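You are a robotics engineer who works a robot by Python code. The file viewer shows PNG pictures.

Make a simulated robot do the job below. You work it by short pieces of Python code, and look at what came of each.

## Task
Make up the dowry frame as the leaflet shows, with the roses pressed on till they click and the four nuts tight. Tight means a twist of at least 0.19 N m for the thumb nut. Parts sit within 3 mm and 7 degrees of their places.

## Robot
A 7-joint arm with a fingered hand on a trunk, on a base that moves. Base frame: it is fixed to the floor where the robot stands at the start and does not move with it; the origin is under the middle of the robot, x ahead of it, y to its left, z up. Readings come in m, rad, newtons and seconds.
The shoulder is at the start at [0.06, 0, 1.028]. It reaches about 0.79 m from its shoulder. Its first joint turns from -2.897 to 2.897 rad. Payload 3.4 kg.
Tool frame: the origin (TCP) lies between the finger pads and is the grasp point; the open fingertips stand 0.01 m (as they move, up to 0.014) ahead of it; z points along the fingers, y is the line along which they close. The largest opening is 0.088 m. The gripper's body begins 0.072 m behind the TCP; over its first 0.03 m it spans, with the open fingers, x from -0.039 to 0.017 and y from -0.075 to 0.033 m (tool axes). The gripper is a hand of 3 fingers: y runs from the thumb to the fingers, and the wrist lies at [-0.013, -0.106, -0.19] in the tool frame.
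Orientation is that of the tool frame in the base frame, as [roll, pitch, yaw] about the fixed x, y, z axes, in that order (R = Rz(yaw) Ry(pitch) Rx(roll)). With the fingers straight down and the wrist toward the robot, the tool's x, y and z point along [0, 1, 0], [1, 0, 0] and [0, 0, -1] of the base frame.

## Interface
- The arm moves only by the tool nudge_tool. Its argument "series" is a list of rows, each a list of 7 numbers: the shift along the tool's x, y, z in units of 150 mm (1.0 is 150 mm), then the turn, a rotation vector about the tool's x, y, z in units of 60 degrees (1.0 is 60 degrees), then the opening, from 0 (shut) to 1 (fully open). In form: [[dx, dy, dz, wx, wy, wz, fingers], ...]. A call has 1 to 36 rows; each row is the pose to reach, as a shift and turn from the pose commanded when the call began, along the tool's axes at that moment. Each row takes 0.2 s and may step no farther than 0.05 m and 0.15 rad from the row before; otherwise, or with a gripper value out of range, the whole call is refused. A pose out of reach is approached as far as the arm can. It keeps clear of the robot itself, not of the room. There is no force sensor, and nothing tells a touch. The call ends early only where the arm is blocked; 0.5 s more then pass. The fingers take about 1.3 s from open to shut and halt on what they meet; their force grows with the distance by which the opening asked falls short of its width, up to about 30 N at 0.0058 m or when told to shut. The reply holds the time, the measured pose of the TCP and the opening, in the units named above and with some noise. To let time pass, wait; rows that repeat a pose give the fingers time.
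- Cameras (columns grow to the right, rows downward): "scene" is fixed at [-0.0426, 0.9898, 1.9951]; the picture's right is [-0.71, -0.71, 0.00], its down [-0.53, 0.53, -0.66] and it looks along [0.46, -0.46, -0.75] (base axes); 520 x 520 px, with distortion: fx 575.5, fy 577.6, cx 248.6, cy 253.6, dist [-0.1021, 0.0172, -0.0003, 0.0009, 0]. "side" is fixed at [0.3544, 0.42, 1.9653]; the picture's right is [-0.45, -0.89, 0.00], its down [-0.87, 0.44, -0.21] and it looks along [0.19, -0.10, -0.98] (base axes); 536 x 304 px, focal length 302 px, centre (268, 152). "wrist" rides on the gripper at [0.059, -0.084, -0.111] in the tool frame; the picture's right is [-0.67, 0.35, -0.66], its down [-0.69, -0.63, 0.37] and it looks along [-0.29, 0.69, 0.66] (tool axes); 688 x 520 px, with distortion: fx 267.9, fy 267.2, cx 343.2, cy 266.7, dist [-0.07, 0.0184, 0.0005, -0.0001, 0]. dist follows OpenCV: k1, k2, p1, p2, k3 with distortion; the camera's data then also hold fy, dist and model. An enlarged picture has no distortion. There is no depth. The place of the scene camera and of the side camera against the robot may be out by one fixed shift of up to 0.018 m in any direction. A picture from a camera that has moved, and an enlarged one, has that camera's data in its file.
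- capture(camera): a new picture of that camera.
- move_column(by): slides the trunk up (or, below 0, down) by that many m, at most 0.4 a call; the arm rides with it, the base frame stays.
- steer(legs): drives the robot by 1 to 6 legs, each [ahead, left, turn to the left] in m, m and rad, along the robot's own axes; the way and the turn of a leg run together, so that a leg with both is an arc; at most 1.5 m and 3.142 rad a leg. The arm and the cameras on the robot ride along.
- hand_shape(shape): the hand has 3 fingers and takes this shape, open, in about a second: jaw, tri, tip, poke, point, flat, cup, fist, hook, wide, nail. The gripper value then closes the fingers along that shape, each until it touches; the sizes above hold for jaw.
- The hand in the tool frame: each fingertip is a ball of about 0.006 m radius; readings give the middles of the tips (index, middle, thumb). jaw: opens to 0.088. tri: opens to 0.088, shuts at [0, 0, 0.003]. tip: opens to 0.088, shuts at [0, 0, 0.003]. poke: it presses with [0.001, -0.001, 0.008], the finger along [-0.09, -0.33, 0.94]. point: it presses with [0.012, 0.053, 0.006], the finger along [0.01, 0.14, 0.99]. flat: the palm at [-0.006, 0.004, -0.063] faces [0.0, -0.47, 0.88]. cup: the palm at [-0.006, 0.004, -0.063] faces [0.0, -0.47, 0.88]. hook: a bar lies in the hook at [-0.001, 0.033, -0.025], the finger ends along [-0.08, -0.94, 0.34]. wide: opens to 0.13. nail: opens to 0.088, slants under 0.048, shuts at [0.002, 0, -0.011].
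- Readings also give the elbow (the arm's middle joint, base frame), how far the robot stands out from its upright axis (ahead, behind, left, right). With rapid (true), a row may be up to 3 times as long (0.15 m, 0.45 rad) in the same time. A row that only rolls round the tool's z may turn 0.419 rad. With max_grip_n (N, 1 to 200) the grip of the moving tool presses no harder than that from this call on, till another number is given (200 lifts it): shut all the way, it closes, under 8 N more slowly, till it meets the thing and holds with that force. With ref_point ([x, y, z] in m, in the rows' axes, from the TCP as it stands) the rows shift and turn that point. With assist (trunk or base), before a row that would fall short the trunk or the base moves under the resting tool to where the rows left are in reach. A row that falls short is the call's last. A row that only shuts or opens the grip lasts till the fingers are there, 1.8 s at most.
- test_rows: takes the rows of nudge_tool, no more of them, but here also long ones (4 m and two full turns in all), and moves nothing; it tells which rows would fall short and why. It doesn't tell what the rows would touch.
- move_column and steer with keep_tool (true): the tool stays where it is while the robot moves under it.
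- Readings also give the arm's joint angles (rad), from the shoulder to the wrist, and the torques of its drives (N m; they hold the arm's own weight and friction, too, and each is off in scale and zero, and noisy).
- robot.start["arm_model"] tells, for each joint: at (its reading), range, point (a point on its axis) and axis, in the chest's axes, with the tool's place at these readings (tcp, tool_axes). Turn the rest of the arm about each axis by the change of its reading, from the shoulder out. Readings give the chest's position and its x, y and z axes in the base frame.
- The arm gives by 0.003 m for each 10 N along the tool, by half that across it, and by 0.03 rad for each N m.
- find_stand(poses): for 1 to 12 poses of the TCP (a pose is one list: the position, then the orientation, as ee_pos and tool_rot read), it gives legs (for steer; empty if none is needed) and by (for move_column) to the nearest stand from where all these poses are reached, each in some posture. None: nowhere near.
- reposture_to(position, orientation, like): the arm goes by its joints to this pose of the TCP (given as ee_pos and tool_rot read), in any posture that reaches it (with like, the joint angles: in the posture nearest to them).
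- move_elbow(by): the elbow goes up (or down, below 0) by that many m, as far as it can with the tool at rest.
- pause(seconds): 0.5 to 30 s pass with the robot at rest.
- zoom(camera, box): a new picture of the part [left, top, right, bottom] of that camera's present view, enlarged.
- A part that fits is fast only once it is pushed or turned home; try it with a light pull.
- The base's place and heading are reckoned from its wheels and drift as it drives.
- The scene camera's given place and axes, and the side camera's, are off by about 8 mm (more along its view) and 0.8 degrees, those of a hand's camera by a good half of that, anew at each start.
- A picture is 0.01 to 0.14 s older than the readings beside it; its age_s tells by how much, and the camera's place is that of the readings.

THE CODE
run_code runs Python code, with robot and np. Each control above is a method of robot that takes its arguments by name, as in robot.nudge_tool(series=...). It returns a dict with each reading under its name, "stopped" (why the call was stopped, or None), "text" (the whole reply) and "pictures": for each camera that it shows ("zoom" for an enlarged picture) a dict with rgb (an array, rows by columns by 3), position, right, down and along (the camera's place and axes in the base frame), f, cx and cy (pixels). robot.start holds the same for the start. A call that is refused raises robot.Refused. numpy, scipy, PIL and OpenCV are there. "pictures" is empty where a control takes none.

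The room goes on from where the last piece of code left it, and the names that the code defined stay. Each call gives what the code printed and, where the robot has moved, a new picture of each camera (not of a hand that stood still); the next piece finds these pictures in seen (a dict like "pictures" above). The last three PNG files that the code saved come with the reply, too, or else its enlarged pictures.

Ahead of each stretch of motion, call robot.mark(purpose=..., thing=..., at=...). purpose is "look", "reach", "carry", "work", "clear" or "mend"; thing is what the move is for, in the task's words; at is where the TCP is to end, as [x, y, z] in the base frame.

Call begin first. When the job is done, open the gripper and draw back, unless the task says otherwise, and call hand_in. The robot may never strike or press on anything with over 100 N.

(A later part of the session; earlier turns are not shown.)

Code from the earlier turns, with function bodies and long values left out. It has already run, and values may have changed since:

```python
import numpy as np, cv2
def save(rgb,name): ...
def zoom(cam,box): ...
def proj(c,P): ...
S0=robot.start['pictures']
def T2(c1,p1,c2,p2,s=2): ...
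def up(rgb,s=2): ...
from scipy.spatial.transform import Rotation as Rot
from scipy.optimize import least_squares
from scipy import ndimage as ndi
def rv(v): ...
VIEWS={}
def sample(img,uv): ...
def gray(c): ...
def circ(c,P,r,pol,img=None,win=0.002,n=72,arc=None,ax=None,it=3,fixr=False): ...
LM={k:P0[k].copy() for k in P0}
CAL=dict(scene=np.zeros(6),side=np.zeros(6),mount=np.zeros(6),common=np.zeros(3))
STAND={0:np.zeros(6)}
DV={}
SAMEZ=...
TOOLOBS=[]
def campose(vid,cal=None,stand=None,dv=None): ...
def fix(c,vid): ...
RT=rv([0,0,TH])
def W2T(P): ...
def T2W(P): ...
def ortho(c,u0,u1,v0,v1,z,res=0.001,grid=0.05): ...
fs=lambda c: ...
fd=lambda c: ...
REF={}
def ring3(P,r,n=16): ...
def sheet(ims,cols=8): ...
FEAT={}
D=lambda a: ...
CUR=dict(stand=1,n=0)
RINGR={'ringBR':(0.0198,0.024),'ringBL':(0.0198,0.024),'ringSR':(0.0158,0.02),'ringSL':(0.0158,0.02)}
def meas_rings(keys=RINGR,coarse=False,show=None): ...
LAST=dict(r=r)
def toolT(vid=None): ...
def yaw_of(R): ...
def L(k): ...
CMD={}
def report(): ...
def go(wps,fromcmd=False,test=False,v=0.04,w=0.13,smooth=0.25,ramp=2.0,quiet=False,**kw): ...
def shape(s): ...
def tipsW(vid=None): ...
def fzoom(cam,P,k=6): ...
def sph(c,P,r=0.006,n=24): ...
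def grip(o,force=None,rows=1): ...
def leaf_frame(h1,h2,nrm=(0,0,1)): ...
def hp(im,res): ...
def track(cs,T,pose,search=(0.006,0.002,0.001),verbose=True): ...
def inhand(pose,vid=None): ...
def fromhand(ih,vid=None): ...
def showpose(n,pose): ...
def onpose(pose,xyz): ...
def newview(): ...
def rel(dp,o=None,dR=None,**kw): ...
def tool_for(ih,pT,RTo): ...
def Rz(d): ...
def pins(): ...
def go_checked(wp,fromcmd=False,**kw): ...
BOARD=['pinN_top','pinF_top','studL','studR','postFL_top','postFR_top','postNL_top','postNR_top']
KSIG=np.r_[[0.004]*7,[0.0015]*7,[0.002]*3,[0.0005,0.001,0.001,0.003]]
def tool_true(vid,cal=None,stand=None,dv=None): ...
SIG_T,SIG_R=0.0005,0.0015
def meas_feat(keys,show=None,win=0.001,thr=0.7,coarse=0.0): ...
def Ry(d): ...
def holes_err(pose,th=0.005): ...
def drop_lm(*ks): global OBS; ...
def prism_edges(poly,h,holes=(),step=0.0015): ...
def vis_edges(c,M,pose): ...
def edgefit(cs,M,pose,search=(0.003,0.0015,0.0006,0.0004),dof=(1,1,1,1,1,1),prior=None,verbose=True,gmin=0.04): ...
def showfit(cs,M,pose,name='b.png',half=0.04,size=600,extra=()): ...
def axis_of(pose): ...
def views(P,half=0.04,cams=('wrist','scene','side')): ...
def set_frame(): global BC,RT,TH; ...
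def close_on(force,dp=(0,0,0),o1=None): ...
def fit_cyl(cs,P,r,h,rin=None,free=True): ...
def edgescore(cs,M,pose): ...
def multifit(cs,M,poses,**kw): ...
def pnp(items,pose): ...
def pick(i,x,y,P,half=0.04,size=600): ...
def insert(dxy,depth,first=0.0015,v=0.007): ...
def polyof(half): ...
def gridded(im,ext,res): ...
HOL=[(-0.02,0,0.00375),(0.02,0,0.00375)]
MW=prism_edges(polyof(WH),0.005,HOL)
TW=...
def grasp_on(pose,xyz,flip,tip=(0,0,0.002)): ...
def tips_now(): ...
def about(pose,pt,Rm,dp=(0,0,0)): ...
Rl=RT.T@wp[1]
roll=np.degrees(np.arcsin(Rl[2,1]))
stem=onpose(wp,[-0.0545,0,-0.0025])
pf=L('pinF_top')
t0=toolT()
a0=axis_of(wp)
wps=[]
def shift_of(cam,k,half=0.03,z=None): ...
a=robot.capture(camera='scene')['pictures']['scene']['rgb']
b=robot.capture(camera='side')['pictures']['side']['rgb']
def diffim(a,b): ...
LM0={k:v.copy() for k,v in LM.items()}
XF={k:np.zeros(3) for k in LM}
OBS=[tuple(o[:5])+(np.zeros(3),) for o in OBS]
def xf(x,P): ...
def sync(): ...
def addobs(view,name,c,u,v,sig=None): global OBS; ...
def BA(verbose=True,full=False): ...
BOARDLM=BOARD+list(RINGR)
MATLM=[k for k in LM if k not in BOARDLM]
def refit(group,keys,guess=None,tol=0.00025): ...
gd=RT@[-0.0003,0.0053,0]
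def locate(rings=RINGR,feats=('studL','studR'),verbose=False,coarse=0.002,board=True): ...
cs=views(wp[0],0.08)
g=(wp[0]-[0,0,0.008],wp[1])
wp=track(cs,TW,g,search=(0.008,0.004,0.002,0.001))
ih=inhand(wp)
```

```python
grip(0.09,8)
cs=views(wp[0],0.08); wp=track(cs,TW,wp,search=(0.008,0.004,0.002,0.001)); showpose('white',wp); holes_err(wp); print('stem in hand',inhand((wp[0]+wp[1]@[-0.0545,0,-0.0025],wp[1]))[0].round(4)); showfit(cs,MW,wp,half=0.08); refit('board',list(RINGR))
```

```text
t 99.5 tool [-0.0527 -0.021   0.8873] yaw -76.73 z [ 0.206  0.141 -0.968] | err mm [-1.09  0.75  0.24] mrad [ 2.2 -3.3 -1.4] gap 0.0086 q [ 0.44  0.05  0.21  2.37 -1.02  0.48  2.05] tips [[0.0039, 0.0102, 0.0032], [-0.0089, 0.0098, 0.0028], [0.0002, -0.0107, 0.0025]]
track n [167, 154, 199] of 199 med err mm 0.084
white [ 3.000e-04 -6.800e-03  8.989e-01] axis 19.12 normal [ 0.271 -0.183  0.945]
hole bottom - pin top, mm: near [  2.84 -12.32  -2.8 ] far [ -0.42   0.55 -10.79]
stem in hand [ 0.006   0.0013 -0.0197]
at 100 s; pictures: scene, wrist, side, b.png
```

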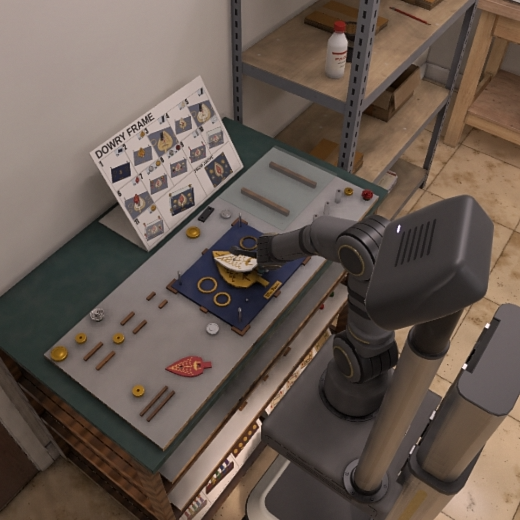

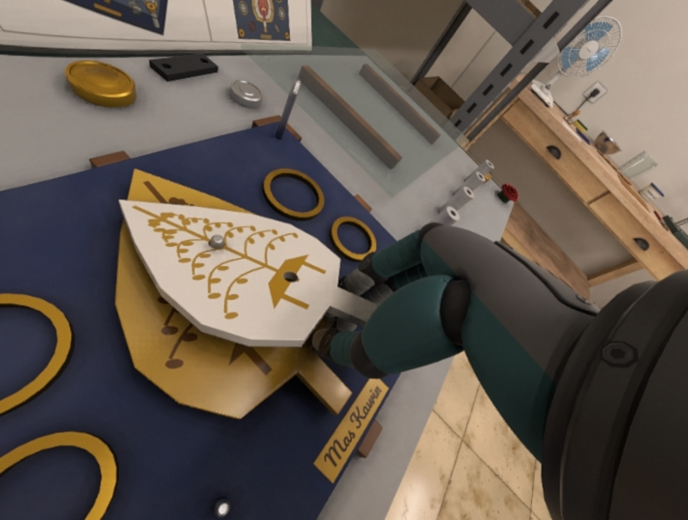

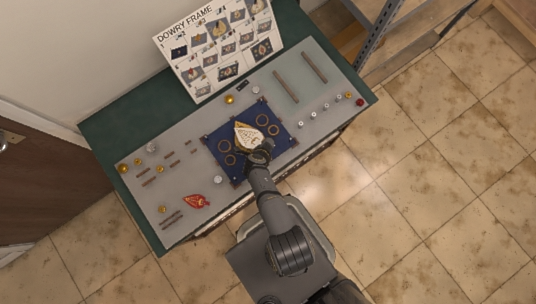

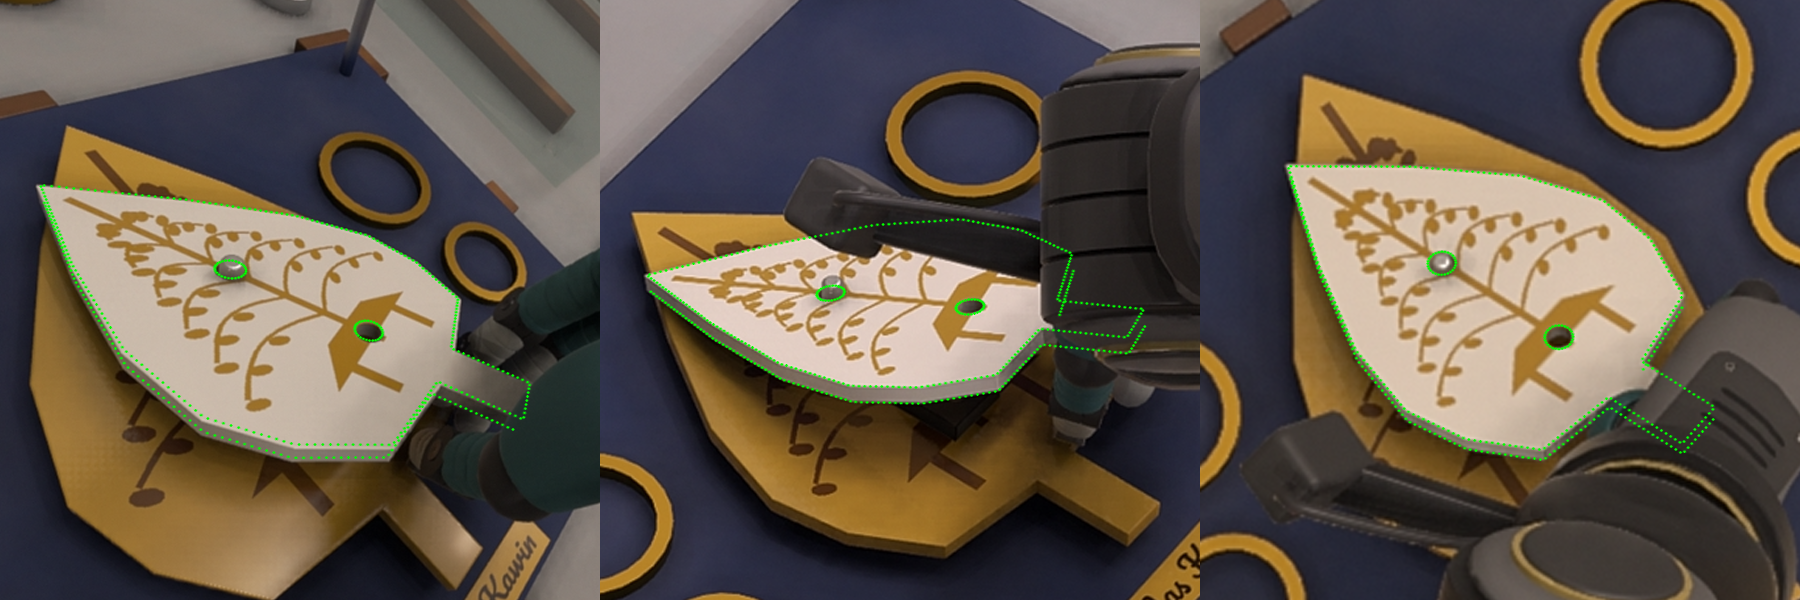

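```python
pf=L('pinF_top'); t0=(CMD['p'],CMD['R']); a0=axis_of(wp); print(onpose(wp,[-0.0545,0,-0.0025]))
wps=[(*about(t0,pf,Rz(-(a0+1.5)*s),(0,0,0.002*s)),None) for s in(0.33,0.66,1)]
go(wps,fromcmd=True,v=0.005,w=0.07,smooth=0.05,quiet=True)
locate(feats=['studL','sp2a','sp2b','pinF_top','t1','t2'])
pW=T2W(pf); g=about(wp,pW,Rz(-a0+1)); cs=views(g[0],0.08); wp=track(cs,TW,g,search=(0.01,0.004,0.002,0.001)); showpose('white',wp); holes_err(wp); print('stem in hand',inhand((wp[0]+wp[1]@[-0.0545,0,-0.0025],wp[1]))[0].round(4)); showfit(cs,MW,wp,half=0.08)
```

```text
[-0.05074506 -0.02379415  0.90765553]
t 101.6 tool [-0.0554  0.004   0.8898] yaw -97.43 z [ 0.245  0.058 -0.968] | err mm [-0.59 -0.17  0.72] mrad [-0.5 -6.1 -3. ] gap 0.0095 q [ 0.33  0.11  0.28  2.29 -0.91  0.8   2.4 ] tips [[0.0039, 0.0102, 0.0032], [-0.0096, 0.013, 0.0035], [0.0002, -0.0107, 0.0025]]
track n [197, 43, 199] of 199 med err mm 0.045
white [-7.000e-04 -2.100e-03  9.001e-01] axis 4.78 normal [ 0.253 -0.223  0.941]
hole bottom - pin top, mm: near [ 1.01 -2.69 -0.9 ] far [ -0.55   0.61 -10.4 ]
stem in hand [ 0.0076  0.0077 -0.0207]
at 102 s; pictures: scene, wrist, side, a.png, b.png
```

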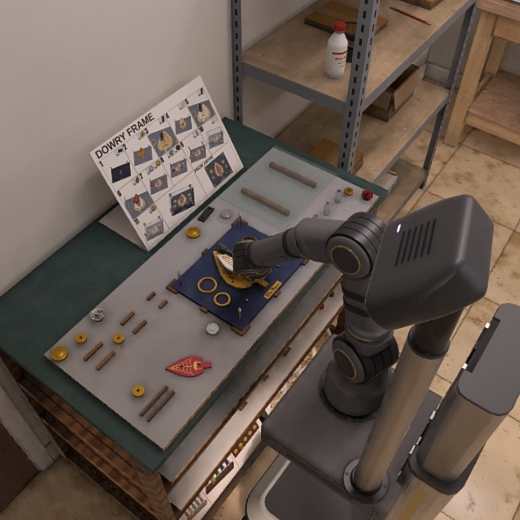

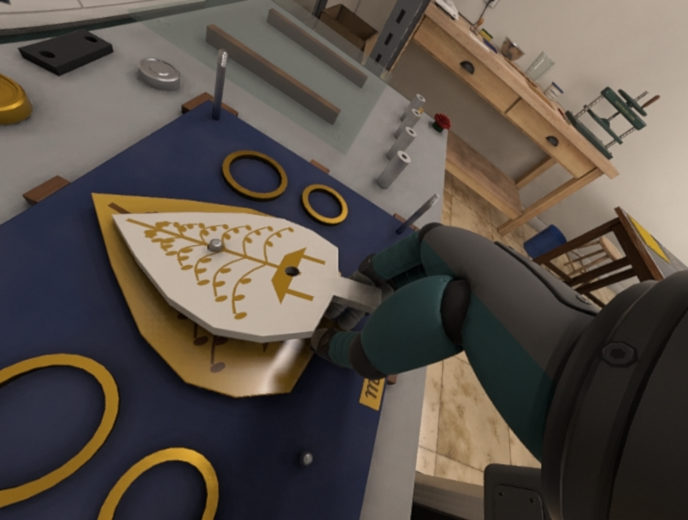

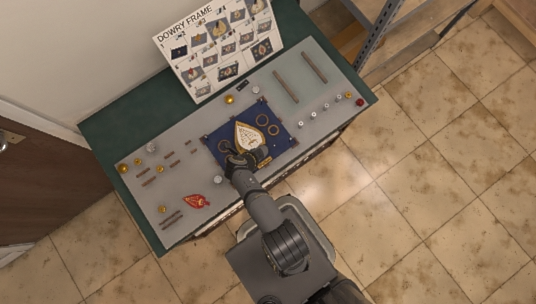

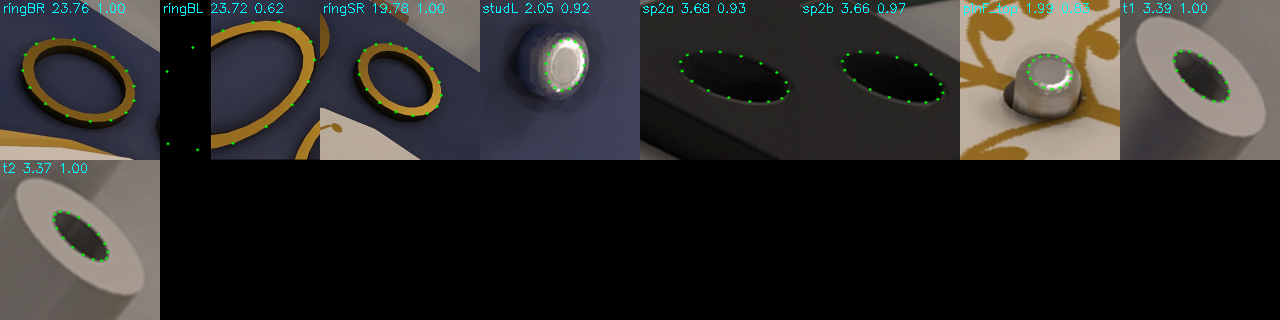

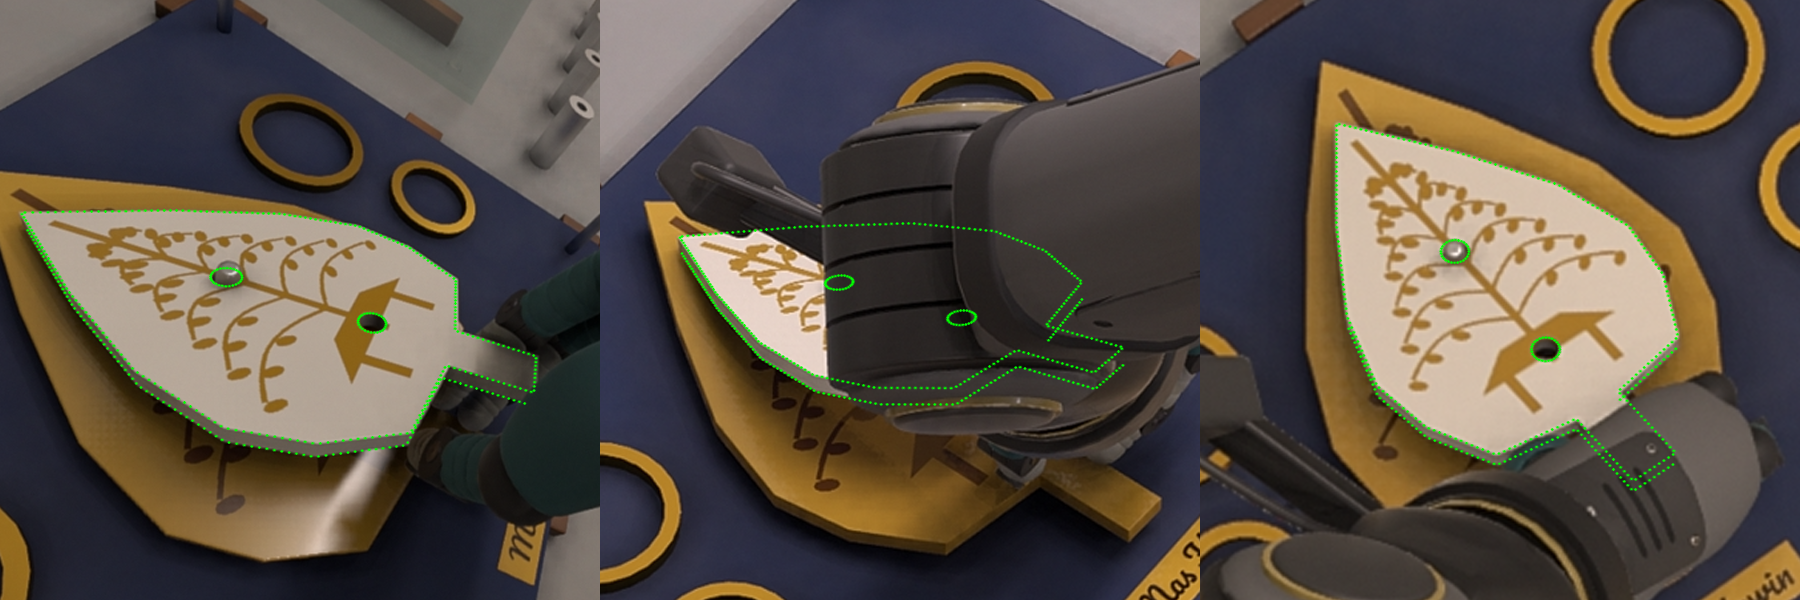

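```python
rel([0,0.0052,-0.001],v=0.003,quiet=True)
locate(feats=['studL','sp2a','sp2b','pinF_top','t1','t2'])
g=about(wp,pW,Rz(-4)); cs=views(g[0],0.08); wp=track(cs,TW,g,search=(0.012,0.004,0.002,0.001)); showpose('white',wp); holes_err(wp); print('stem in hand',inhand((wp[0]+wp[1]@[-0.0545,0,-0.0025],wp[1]))[0].round(4)); showfit(cs,MW,wp,half=0.08)
```

```text
t 103.0 tool [-0.0556  0.0058  0.8901] yaw -97.51 z [ 0.24   0.053 -0.969] | err mm [-0.85 -3.53  2.09] mrad [-5.  -1.5 -4.1] gap 0.0097 q [ 0.32  0.11  0.29  2.29 -0.91  0.82  2.41] tips [[0.0039, 0.0102, 0.0032], [-0.009, 0.0144, 0.0046], [0.0002, -0.0107, 0.0025]]
track n [196, 29, 194] of 199 med err mm 0.039
white [-0.0016  0.      0.8927] axis -1.98 normal [ 0.131 -0.006  0.991]
hole bottom - pin top, mm: near [  0.28   0.66 -10.68] far [ -0.33  -0.65 -15.78]
stem in hand [ 0.002   0.0033 -0.0073]
at 103 s; pictures: scene, wrist, side, a.png, b.png
```

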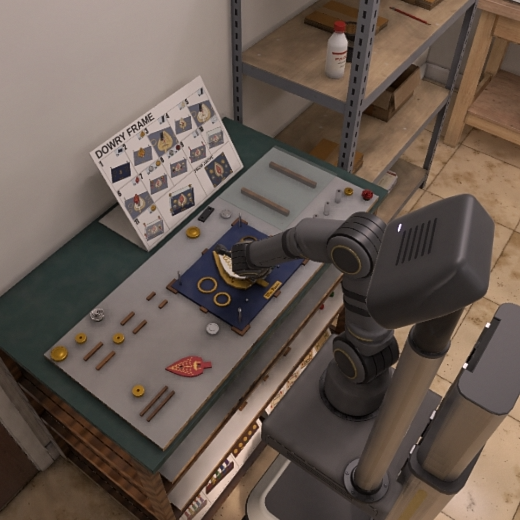

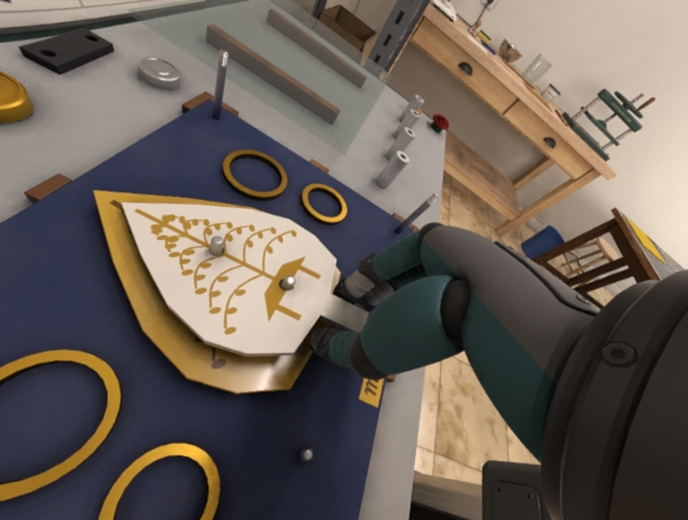

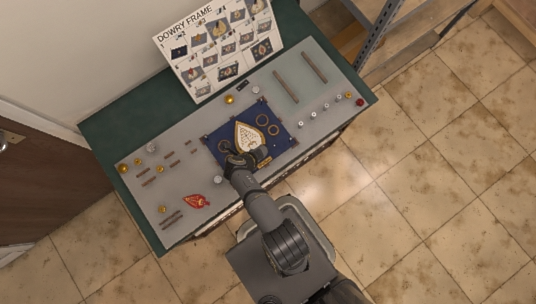

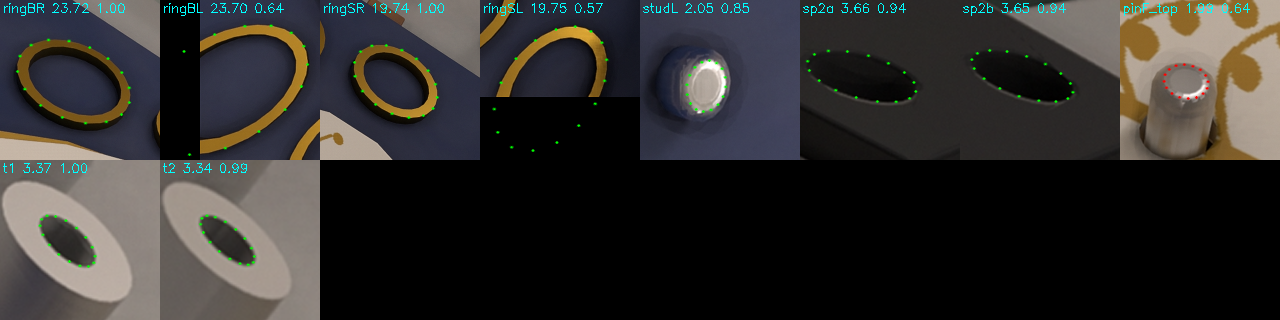

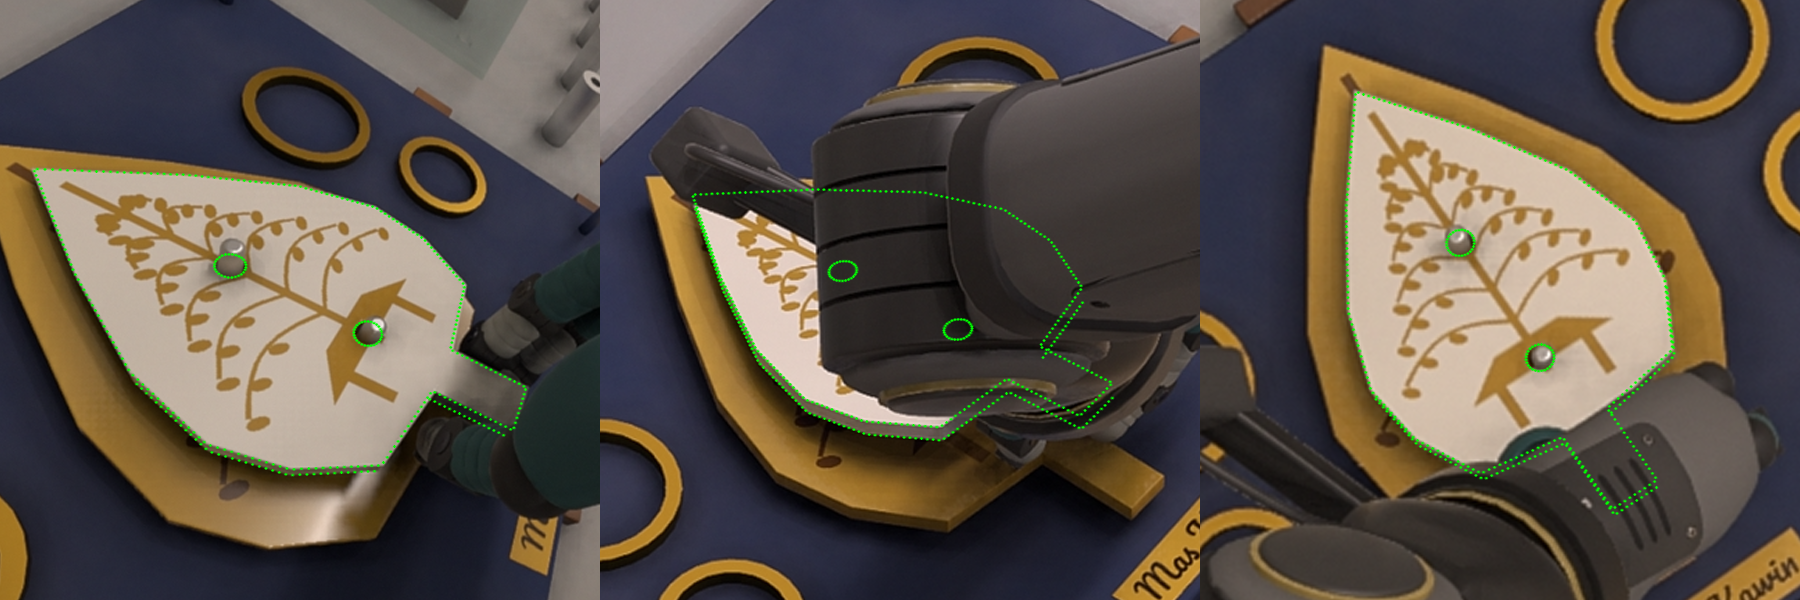

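```python
robot.mark(purpose='clear',thing='white leaf',at=list(map(float,T2W([-0.03,-0.02,0.95]))))
p=CMD['p']+[0,-0.006,0]; R=CMD['R']
go([(p,R,0.2),(p+[-0.002,0,0.001],R,0.42),(p+[-0.002,0,0.002],R,0.42),(p+[0,0,0.035],R,0.42),([-0.01,-0.02,0.96],D(-60),0.42)],fromcmd=True,v=0.02,smooth=0.03,quiet=True,max_grip_n=25)
locate(feats=['studL','sp2a','sp2b','pinF_top','pinN_top','postFL_top'])
g=(T2W([-0.002,0,0.888]),RT); cs=views(g[0],0.08); wp=track(cs,TW,g,search=(0.006,0.002,0.001)); showpose('white',wp); holes_err(wp)
a=zoom('scene',[80,60,260,260]); b=zoom('side',[140,0,300,115]); save(up(a['rgb']),'b.png'); save(up(b['rgb']),'c.png')
```

```text
t 106.0 tool [-0.0104 -0.02    0.9596] yaw -60.07 z [-0.    -0.002 -1.   ] | err mm [-0.43 -0.03 -0.38] mrad [-2.2  0.5 -1.2] gap 0.0373 q [ 0.39  0.05  0.24  2.09 -0.8   0.73  1.43] tips [[0.0048, 0.0243, 0.0023], [-0.0117, 0.025, 0.0037], [0.0005, -0.0256, 0.0017]]
track n [195, 193, 14] of 199 med err mm 0.043
white [-0.0025 -0.      0.8881] axis 0.15 normal [-0.006 -0.001  1.   ]
hole bottom - pin top, mm: near [ -0.13  -0.14 -18.07] far [ -0.37   0.02 -17.68]
at 106 s; pictures: scene, wrist, side, a.png, b.png, c.png
```

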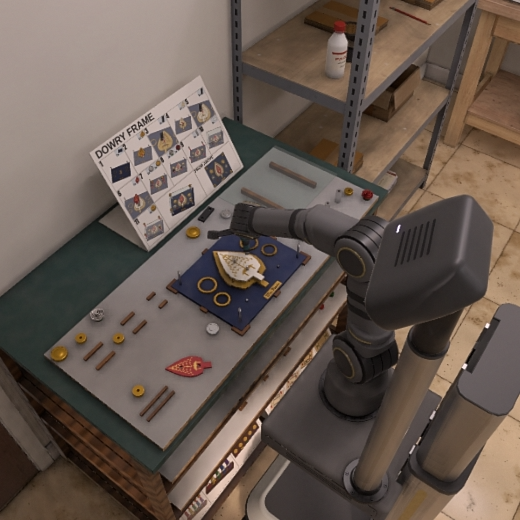

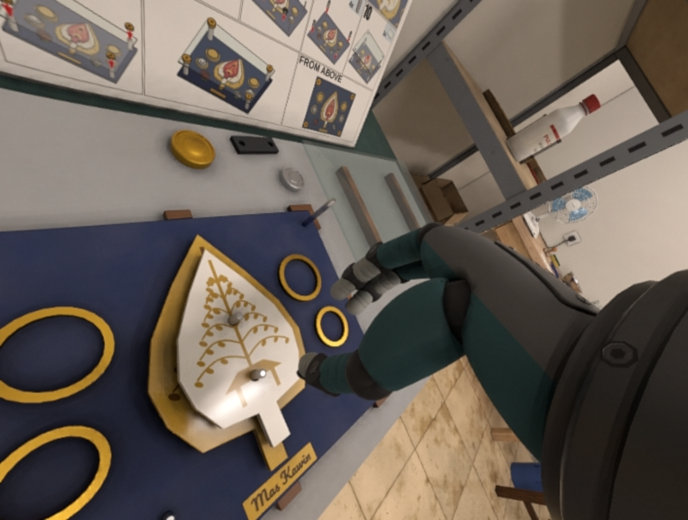

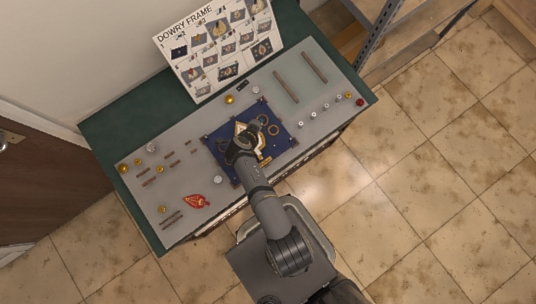

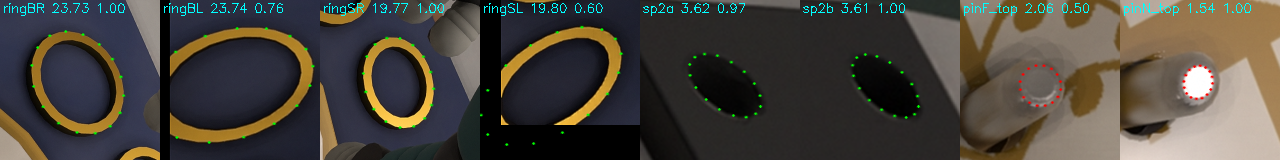

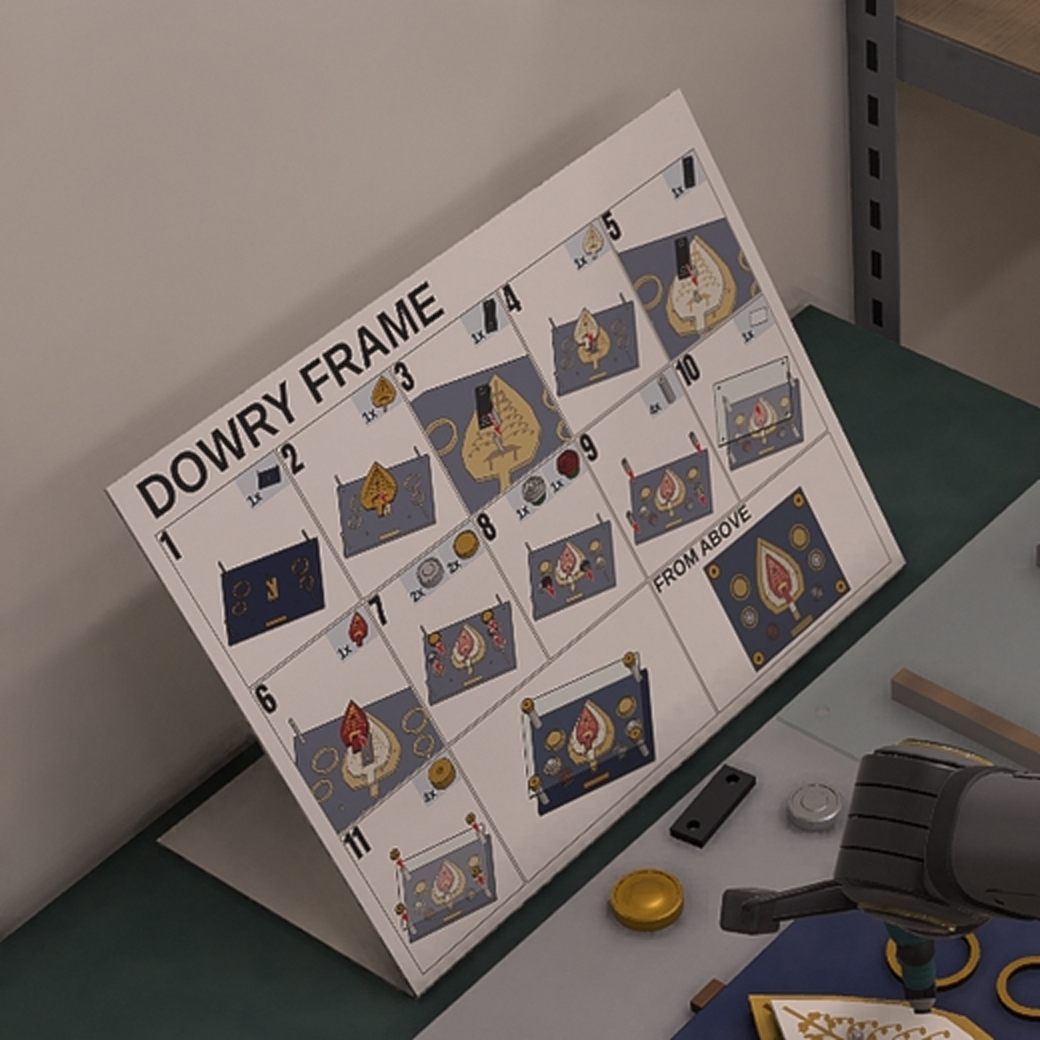

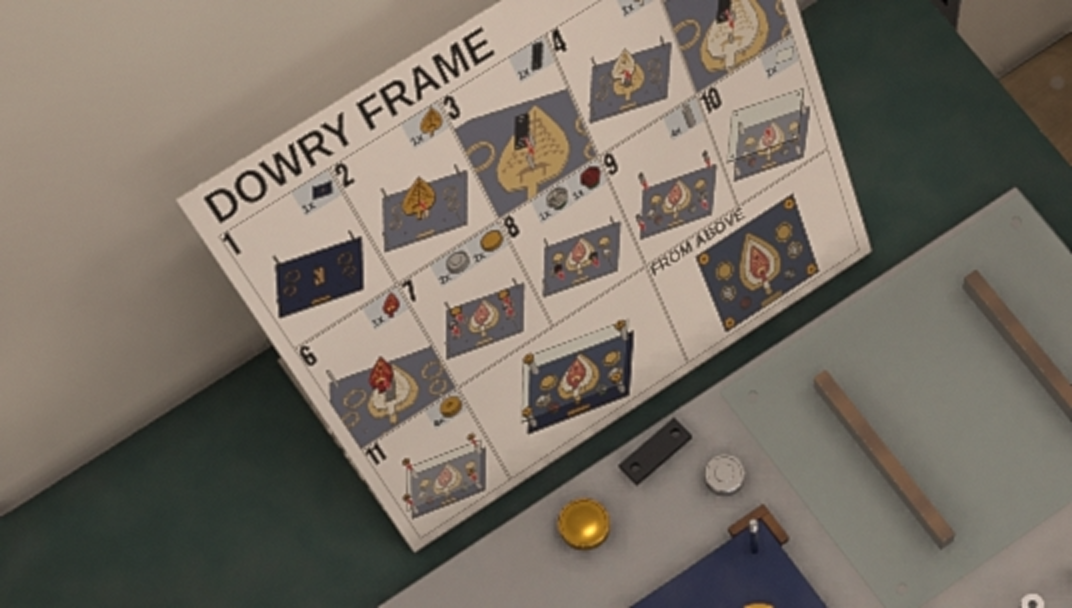

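```python
for n,p,q in(('BL',(418,995),(415,551)),('BR',(905,563),(871,251)),('TL',(106,487),(176,200))):
    P,e=T2(fs(a),p,fd(b),q); print(n,W2T(P).round(4),np.round(e,4))
s2=leaf_frame(LM['sp2b'],LM['sp2a']); cs=views(s2[0],0.05); MSP=prism_edges([(-0.028,-0.01),(0.028,-0.01),(0.028,0.01),(-0.028,0.01)],0.006,HOL); s2=edgefit(cs,MSP,s2,dof=(1,1,1,0,0,1)); showpose('spacer 2',s2)
save(ortho(cs[2],0.13,0.25,-0.18,-0.04,0.856,0.00015,0.01),'a.png')
```

```text
BL [0.2445 0.078  0.8465] [0.0001 0.0001]
BR [ 0.245  -0.3402  0.8468] [0. 0.]
TL [0.3935 0.0791 1.1073] [0. 0.]
edgefit n [206, 206, 206] within 0.15mm 0.46
spacer 2 [ 0.2002 -0.1088  0.8623] axis 97.46 normal [-0.     0.001  1.   ]
at 106 s; pictures: a.png
```

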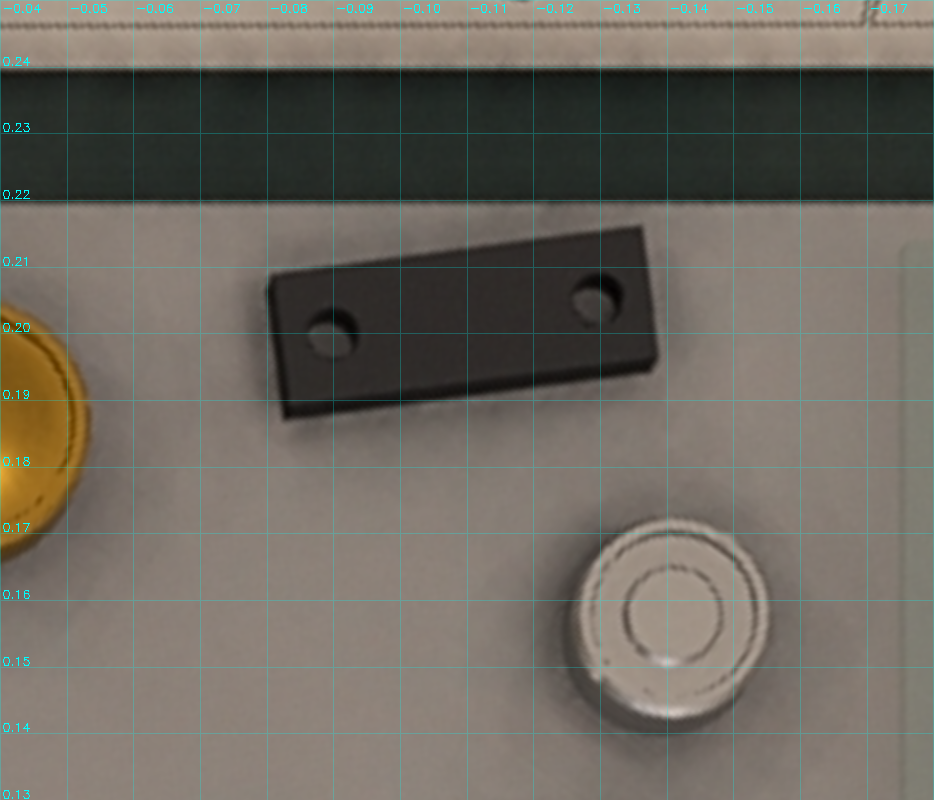

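```python
NT=np.array([0.001,-0.001,-0.011])
def nail_pose(pose,xyz,flip,zmat,press):
    Ro=RT.T@pose[1]; R=D(axis_of(pose)+(90 if flip else -90)); c=onpose(pose,xyz); return np.array([c[0],c[1],zmat+0.006-press])-R@NT,R
pg,Rg=nail_pose(s2,[0.001,0.0005,0],False,0.856,0.0); print(pg,yaw_of(Rg))
robot.mark(purpose='reach',thing='second black spacer',at=list(map(float,T2W(pg))))
shape('nail'); newview()
go_checked([(pg+[-0.025,0.005,0.085],Rg,0.31),(pg+[0,0,0.022],Rg,0.31)],quiet=True,smooth=0.15)
locate(feats=['sp2a','sp2b'],coarse=0.004)
cs=views(s2[0]); s2=edgefit(cs,MSP,s2,dof=(1,1,1,0,0,1)); showpose('spacer 2',s2); print(edgescore(cs,MSP,s2),'tips',((tipsW()-s2[0])@s2[1]*1000).round(1)); showfit(cs,MSP,s2,extra=[(sph(cs[1],t),(255,0,0)) for t in tipsW()])
```

```text
[ 0.20066032 -0.10871672  0.851     ] 7.460275164685597
nail 0.0796 [[0.0012, 0.0459, 0.0028], [-0.0083, -0.0035, -0.0344], [-0.0002, -0.0491, 0.0013]]
t 110.1 tool [ 0.2009 -0.1079  0.8712] yaw 7.62 z [-0.004  0.009 -1.   ] | err mm [ 0.29  0.8  -1.81] mrad [8.5 4.4 2.8] gap 0.0272 q [ 0.75  1.2   0.76  0.76 -0.38  0.78 -0.55] tips [[0.001, 0.0192, -0.0101], [-0.0071, -0.0025, -0.0397], [0.0007, -0.02, -0.0124]]
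edgefit n [172, 190, 169] within 0.15mm 0.45
spacer 2 [ 0.2003 -0.1087  0.8625] axis 97.18 normal [-0.     0.001  1.   ]
[0.67 0.78 0.46] tips [[  1.7 -20.   18.8]
 [ -6.8   1.5  48.4]
 [  1.1  19.2  21.2]]
at 110 s; pictures: scene, wrist, side, a.png, b.png
```

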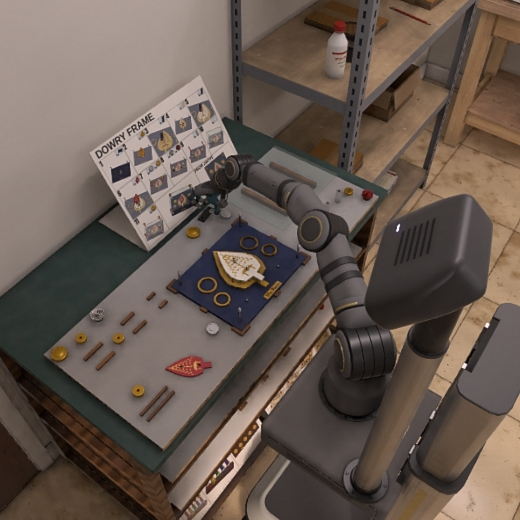

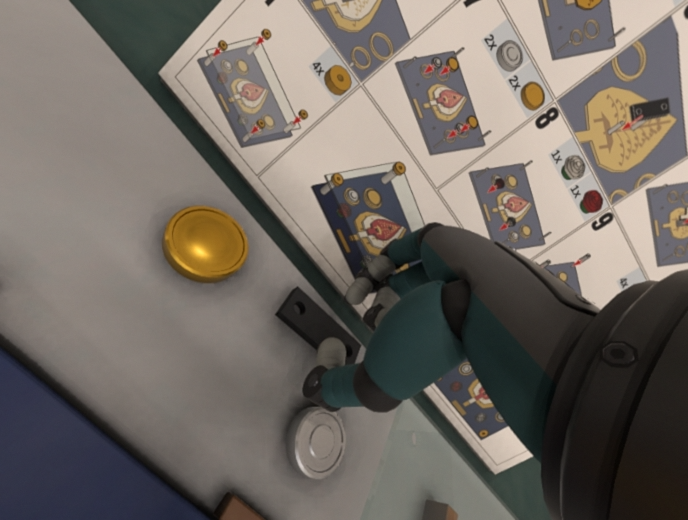

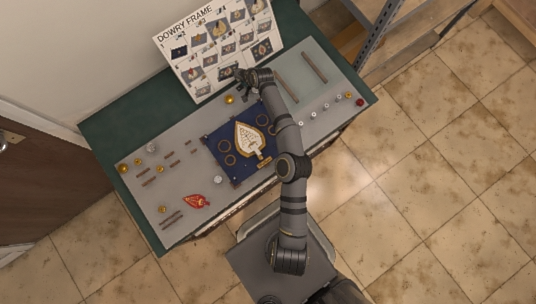

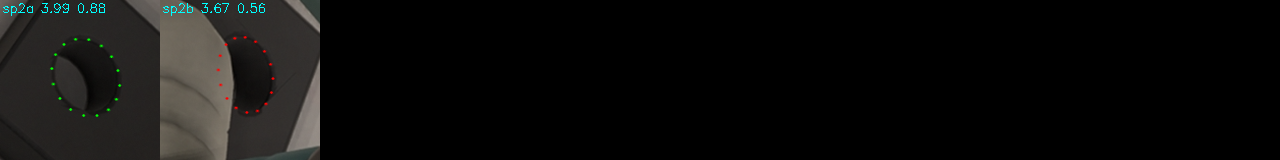

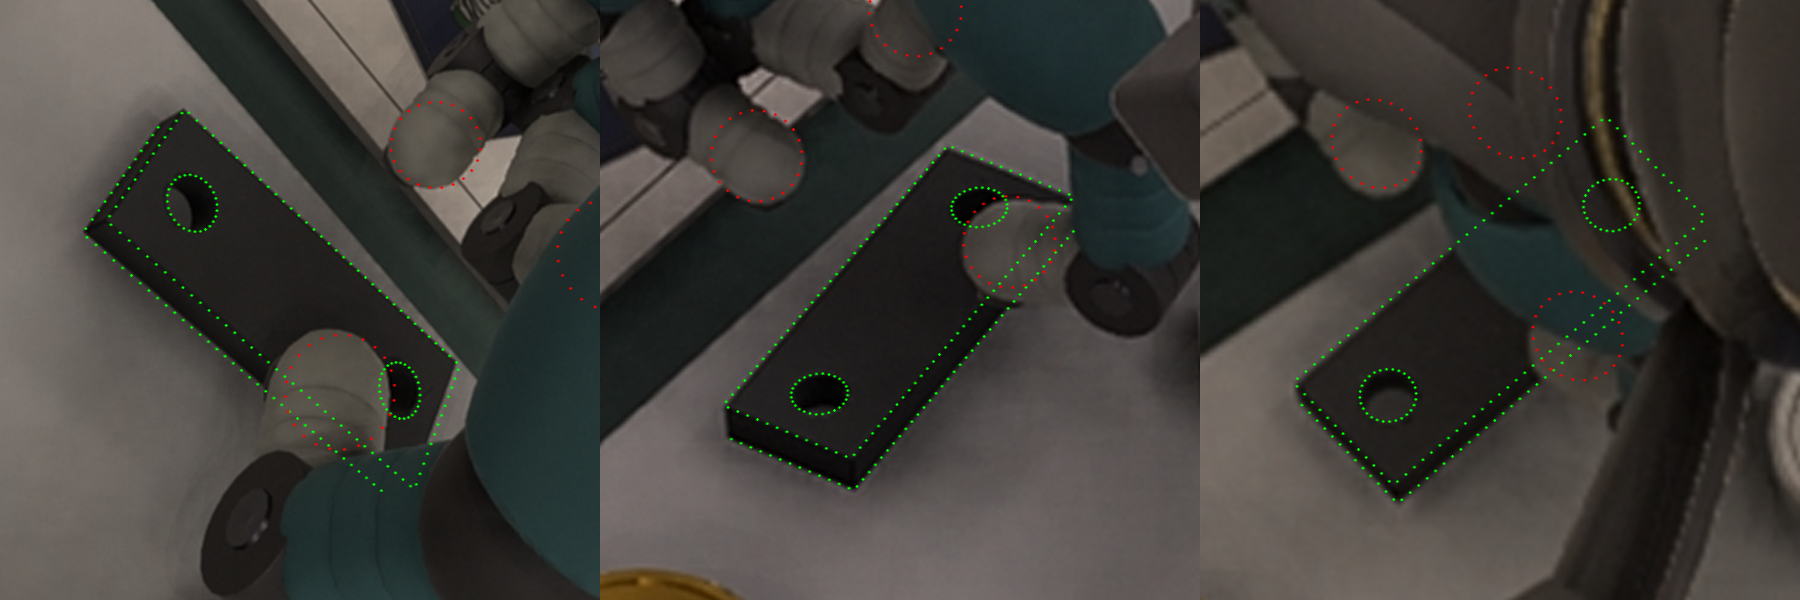

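```python
drop_lm('sp2a','sp2b')
p=CMD['p']+[-0.001,-0.0003,0]; R=CMD['R']
go([(p-[0,0,0.01],R,None),(p-[0,0,0.0212],R,None)],fromcmd=True,v=0.008,smooth=0.03); print(LAST['r']['joint torques'])
cs=views(s2[0]); s2=edgefit(cs,MSP,s2,dof=(1,1,1,0,0,1)); tl=(tipsW()-s2[0])@s2[1]*1000; print('tips',tl.round(1))
if tl[[0,2],2].mean()<2:
    close_on(5); report(); cs=views(s2[0]); s2=edgefit(cs,MSP,s2); showpose('spacer 2',s2); ih=inhand(s2); print('tips',((tipsW()-s2[0])@s2[1]*1000).round(1))
showfit(cs,MSP,s2,extra=[(sph(cs[1],t),(255,0,0)) for t in tipsW()])
```

```text
t 111.5 tool [ 0.2001 -0.1086  0.852 ] yaw 7.58 z [-0.004  0.008 -1.   ] | err mm [0.42 0.46 0.2 ] mrad [7.9 3.8 2.1] gap 0.0281 q [ 0.75  1.23  0.75  0.77 -0.38  0.74 -0.56] tips [[0.0013, 0.0198, -0.0107], [-0.0071, -0.0025, -0.0397], [0.0006, -0.0209, -0.0118]]
[0.72, -11.83, 1.88, -3.45, 0.01, 0.02, -0.11]
edgefit n [117, 189, 172] within 0.15mm 0.37
tips [[  1.5 -19.6   0.4]
 [ -7.1   2.6  29.3]
 [  0.8  21.1   1.6]]
t 112.6 tool [ 0.2003 -0.1084  0.8514] yaw 7.59 z [-0.004  0.008 -1.   ] | err mm [ 0.6   0.64 -0.36] mrad [7.9 4.4 2.3] gap 0.0178 q [ 0.75  1.23  0.75  0.77 -0.38  0.74 -0.56] tips [[0.0022, 0.014, -0.0104], [-0.0071, -0.0034, -0.0406], [0.0011, -0.0154, -0.0117]]
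edgefit n [101, 183, 171] within 0.15mm 0.39
spacer 2 [ 0.2004 -0.1086  0.8618] axis 97.74 normal [ 0.014 -0.013  1.   ]
tips [[  2.4 -13.9   0.1]
 [ -6.7   3.8  30.2]
 [  1.3  15.5   1.2]]
at 113 s; pictures: scene, wrist, side, b.png
```

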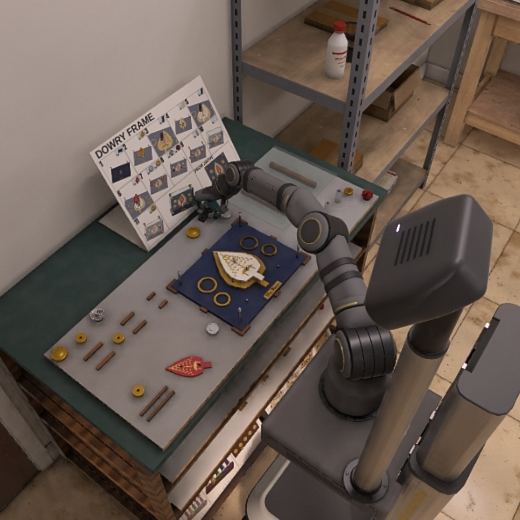

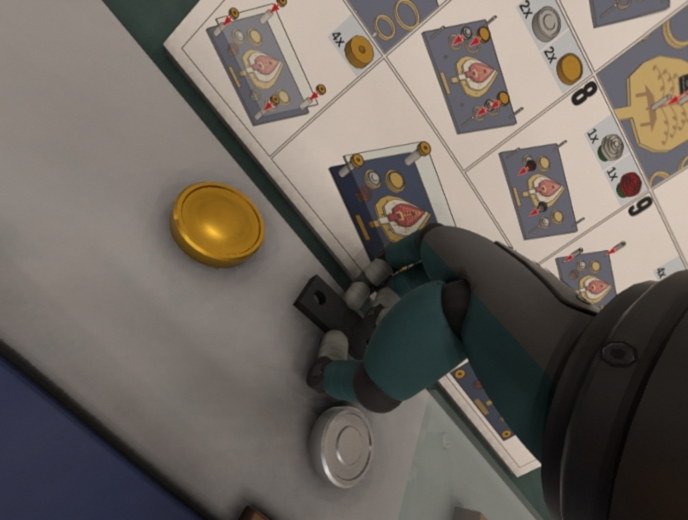

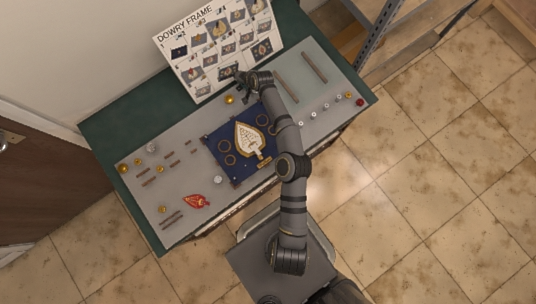

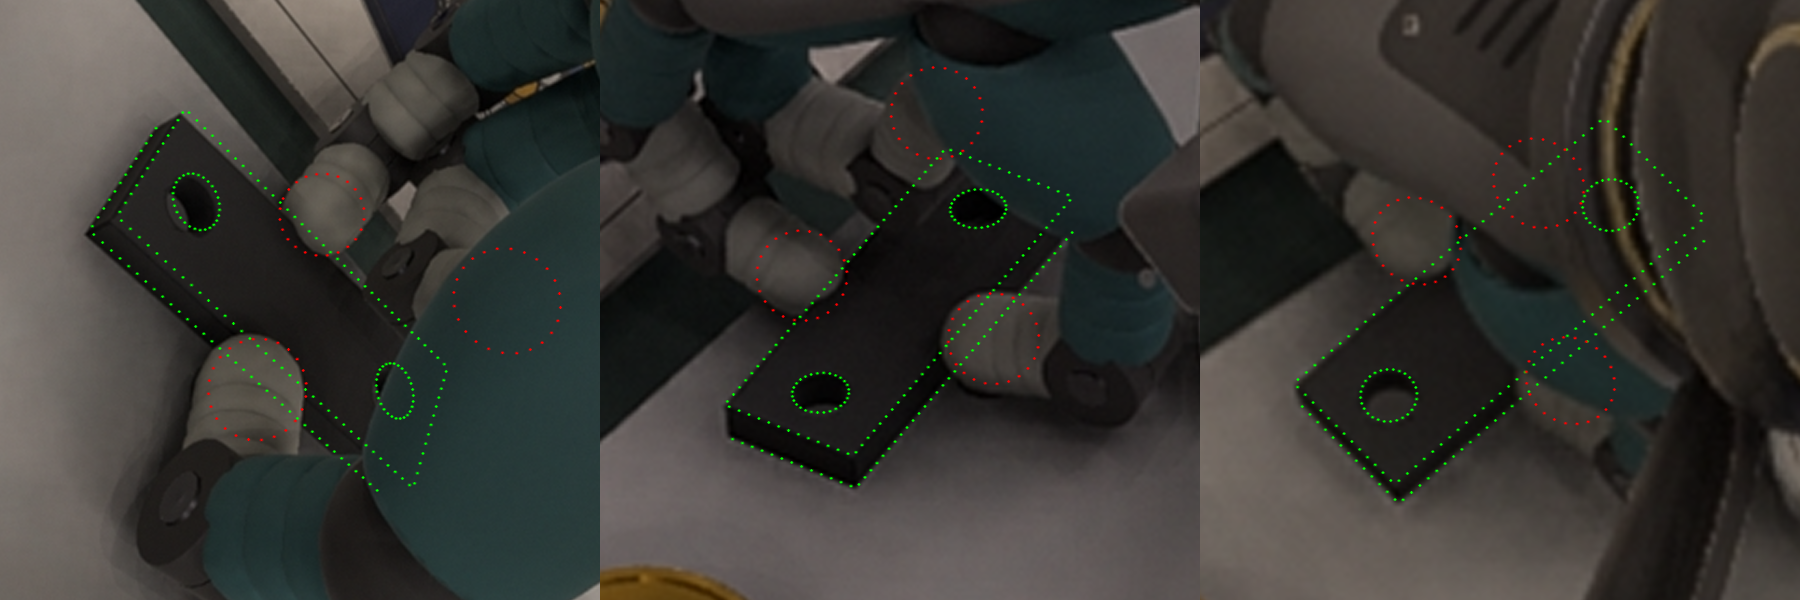

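```python
pm,pa=pins(); robot.mark(purpose='carry',thing='second black spacer',at=list(map(float,T2W([pm[0],pm[1],0.884]))))
rel([0,0,0.02],v=0.008)
if LAST['r']['finger_gap']>0.012:
    g=fromhand(ih); cs=views(g[0]); s2=edgefit(cs,MSP,g); ih=inhand(s2); print(ih[0].round(4),Rot.from_matrix(ih[1]).as_euler('xyz',degrees=True).round(1),edgescore(cs,MSP,s2))
    p,R=tool_for(ih,[pm[0],pm[1],pm[2]+0.006+0.009],Rz(pa)); p0,R0=toolT()
    go_checked([([p0[0]-0.02,p0[1]+0.005,0.93],D(0),None),([p[0]+0.01,p[1]-0.005,0.935],Rz(8)@R,None),(p,R,None)],v=0.035,w=0.14,quiet=True,smooth=0.15)
    locate(feats=['studL','t1','t2','t3'],coarse=0.003)
    g=fromhand(ih); cs=views(g[0]); s2=multifit(cs,MSP,[(g[0],g[1]@rv(np.radians([a,b,c]))) for a,b,c in((0,0,0),(12,0,0),(-12,0,0),(12,10,0),(12,-10,0),(0,10,0),(0,-10,0),(6,5,4))]); showpose('spacer 2',s2); ih=inhand(s2)
    print(ih[0].round(4),Rot.from_matrix(ih[1]).as_euler('xyz',degrees=True).round(1)); showfit(cs,MSP,s2); holes_err(s2,0.006)
```

```text
t 114.0 tool [ 0.1995 -0.1086  0.8714] yaw 7.57 z [-0.003  0.005 -1.   ] | err mm [-0.19  0.39 -0.44] mrad [5.5 3.2 2. ] gap 0.0162 q [ 0.75  1.2   0.75  0.77 -0.37  0.78 -0.55] tips [[0.0029, 0.0131, -0.0109], [-0.0063, -0.0034, -0.0474], [0.0021, -0.015, -0.0115]]
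edgefit n [145, 175, 169] within 0.15mm 0.46
[ 0.0003 -0.0006 -0.0098] [-176.3   -3.6    0.3] [0.51 0.6  0.39]
t 118.1 tool [-2.300e-03 -1.000e-04  9.055e-01] yaw -89.58 z [ 0.064 -0.068 -0.996] | err mm [-0.46  1.13 -0.74] mrad [-3.4 -0.8  3.7] gap 0.0154 q [-0.14  0.32 -0.14  1.98 -0.85  0.97  2.12] tips [[0.0021, 0.0137, -0.0115], [-0.0068, -0.0022, -0.0478], [0.0021, -0.015, -0.0115]]
scores [0.61 0.47 0.53] of [np.float64(1.6), np.float64(1.6), np.float64(1.61), np.float64(1.6), np.float64(0.91), np.float64(1.6), np.float64(1.01), np.float64(1.59)]
spacer 2 [-0.0026  0.0012  0.9148] axis -0.66 normal [ 0.056 -0.205  0.977]
[ 0.0004 -0.0006 -0.0093] [-164.3   -7.1    0.8]
hole bottom - pin top, mm: near [-0.51  2.58  9.01] far [-0.83  2.19  6.77]
at 118 s; pictures: scene, wrist, side, a.png, b.png
```

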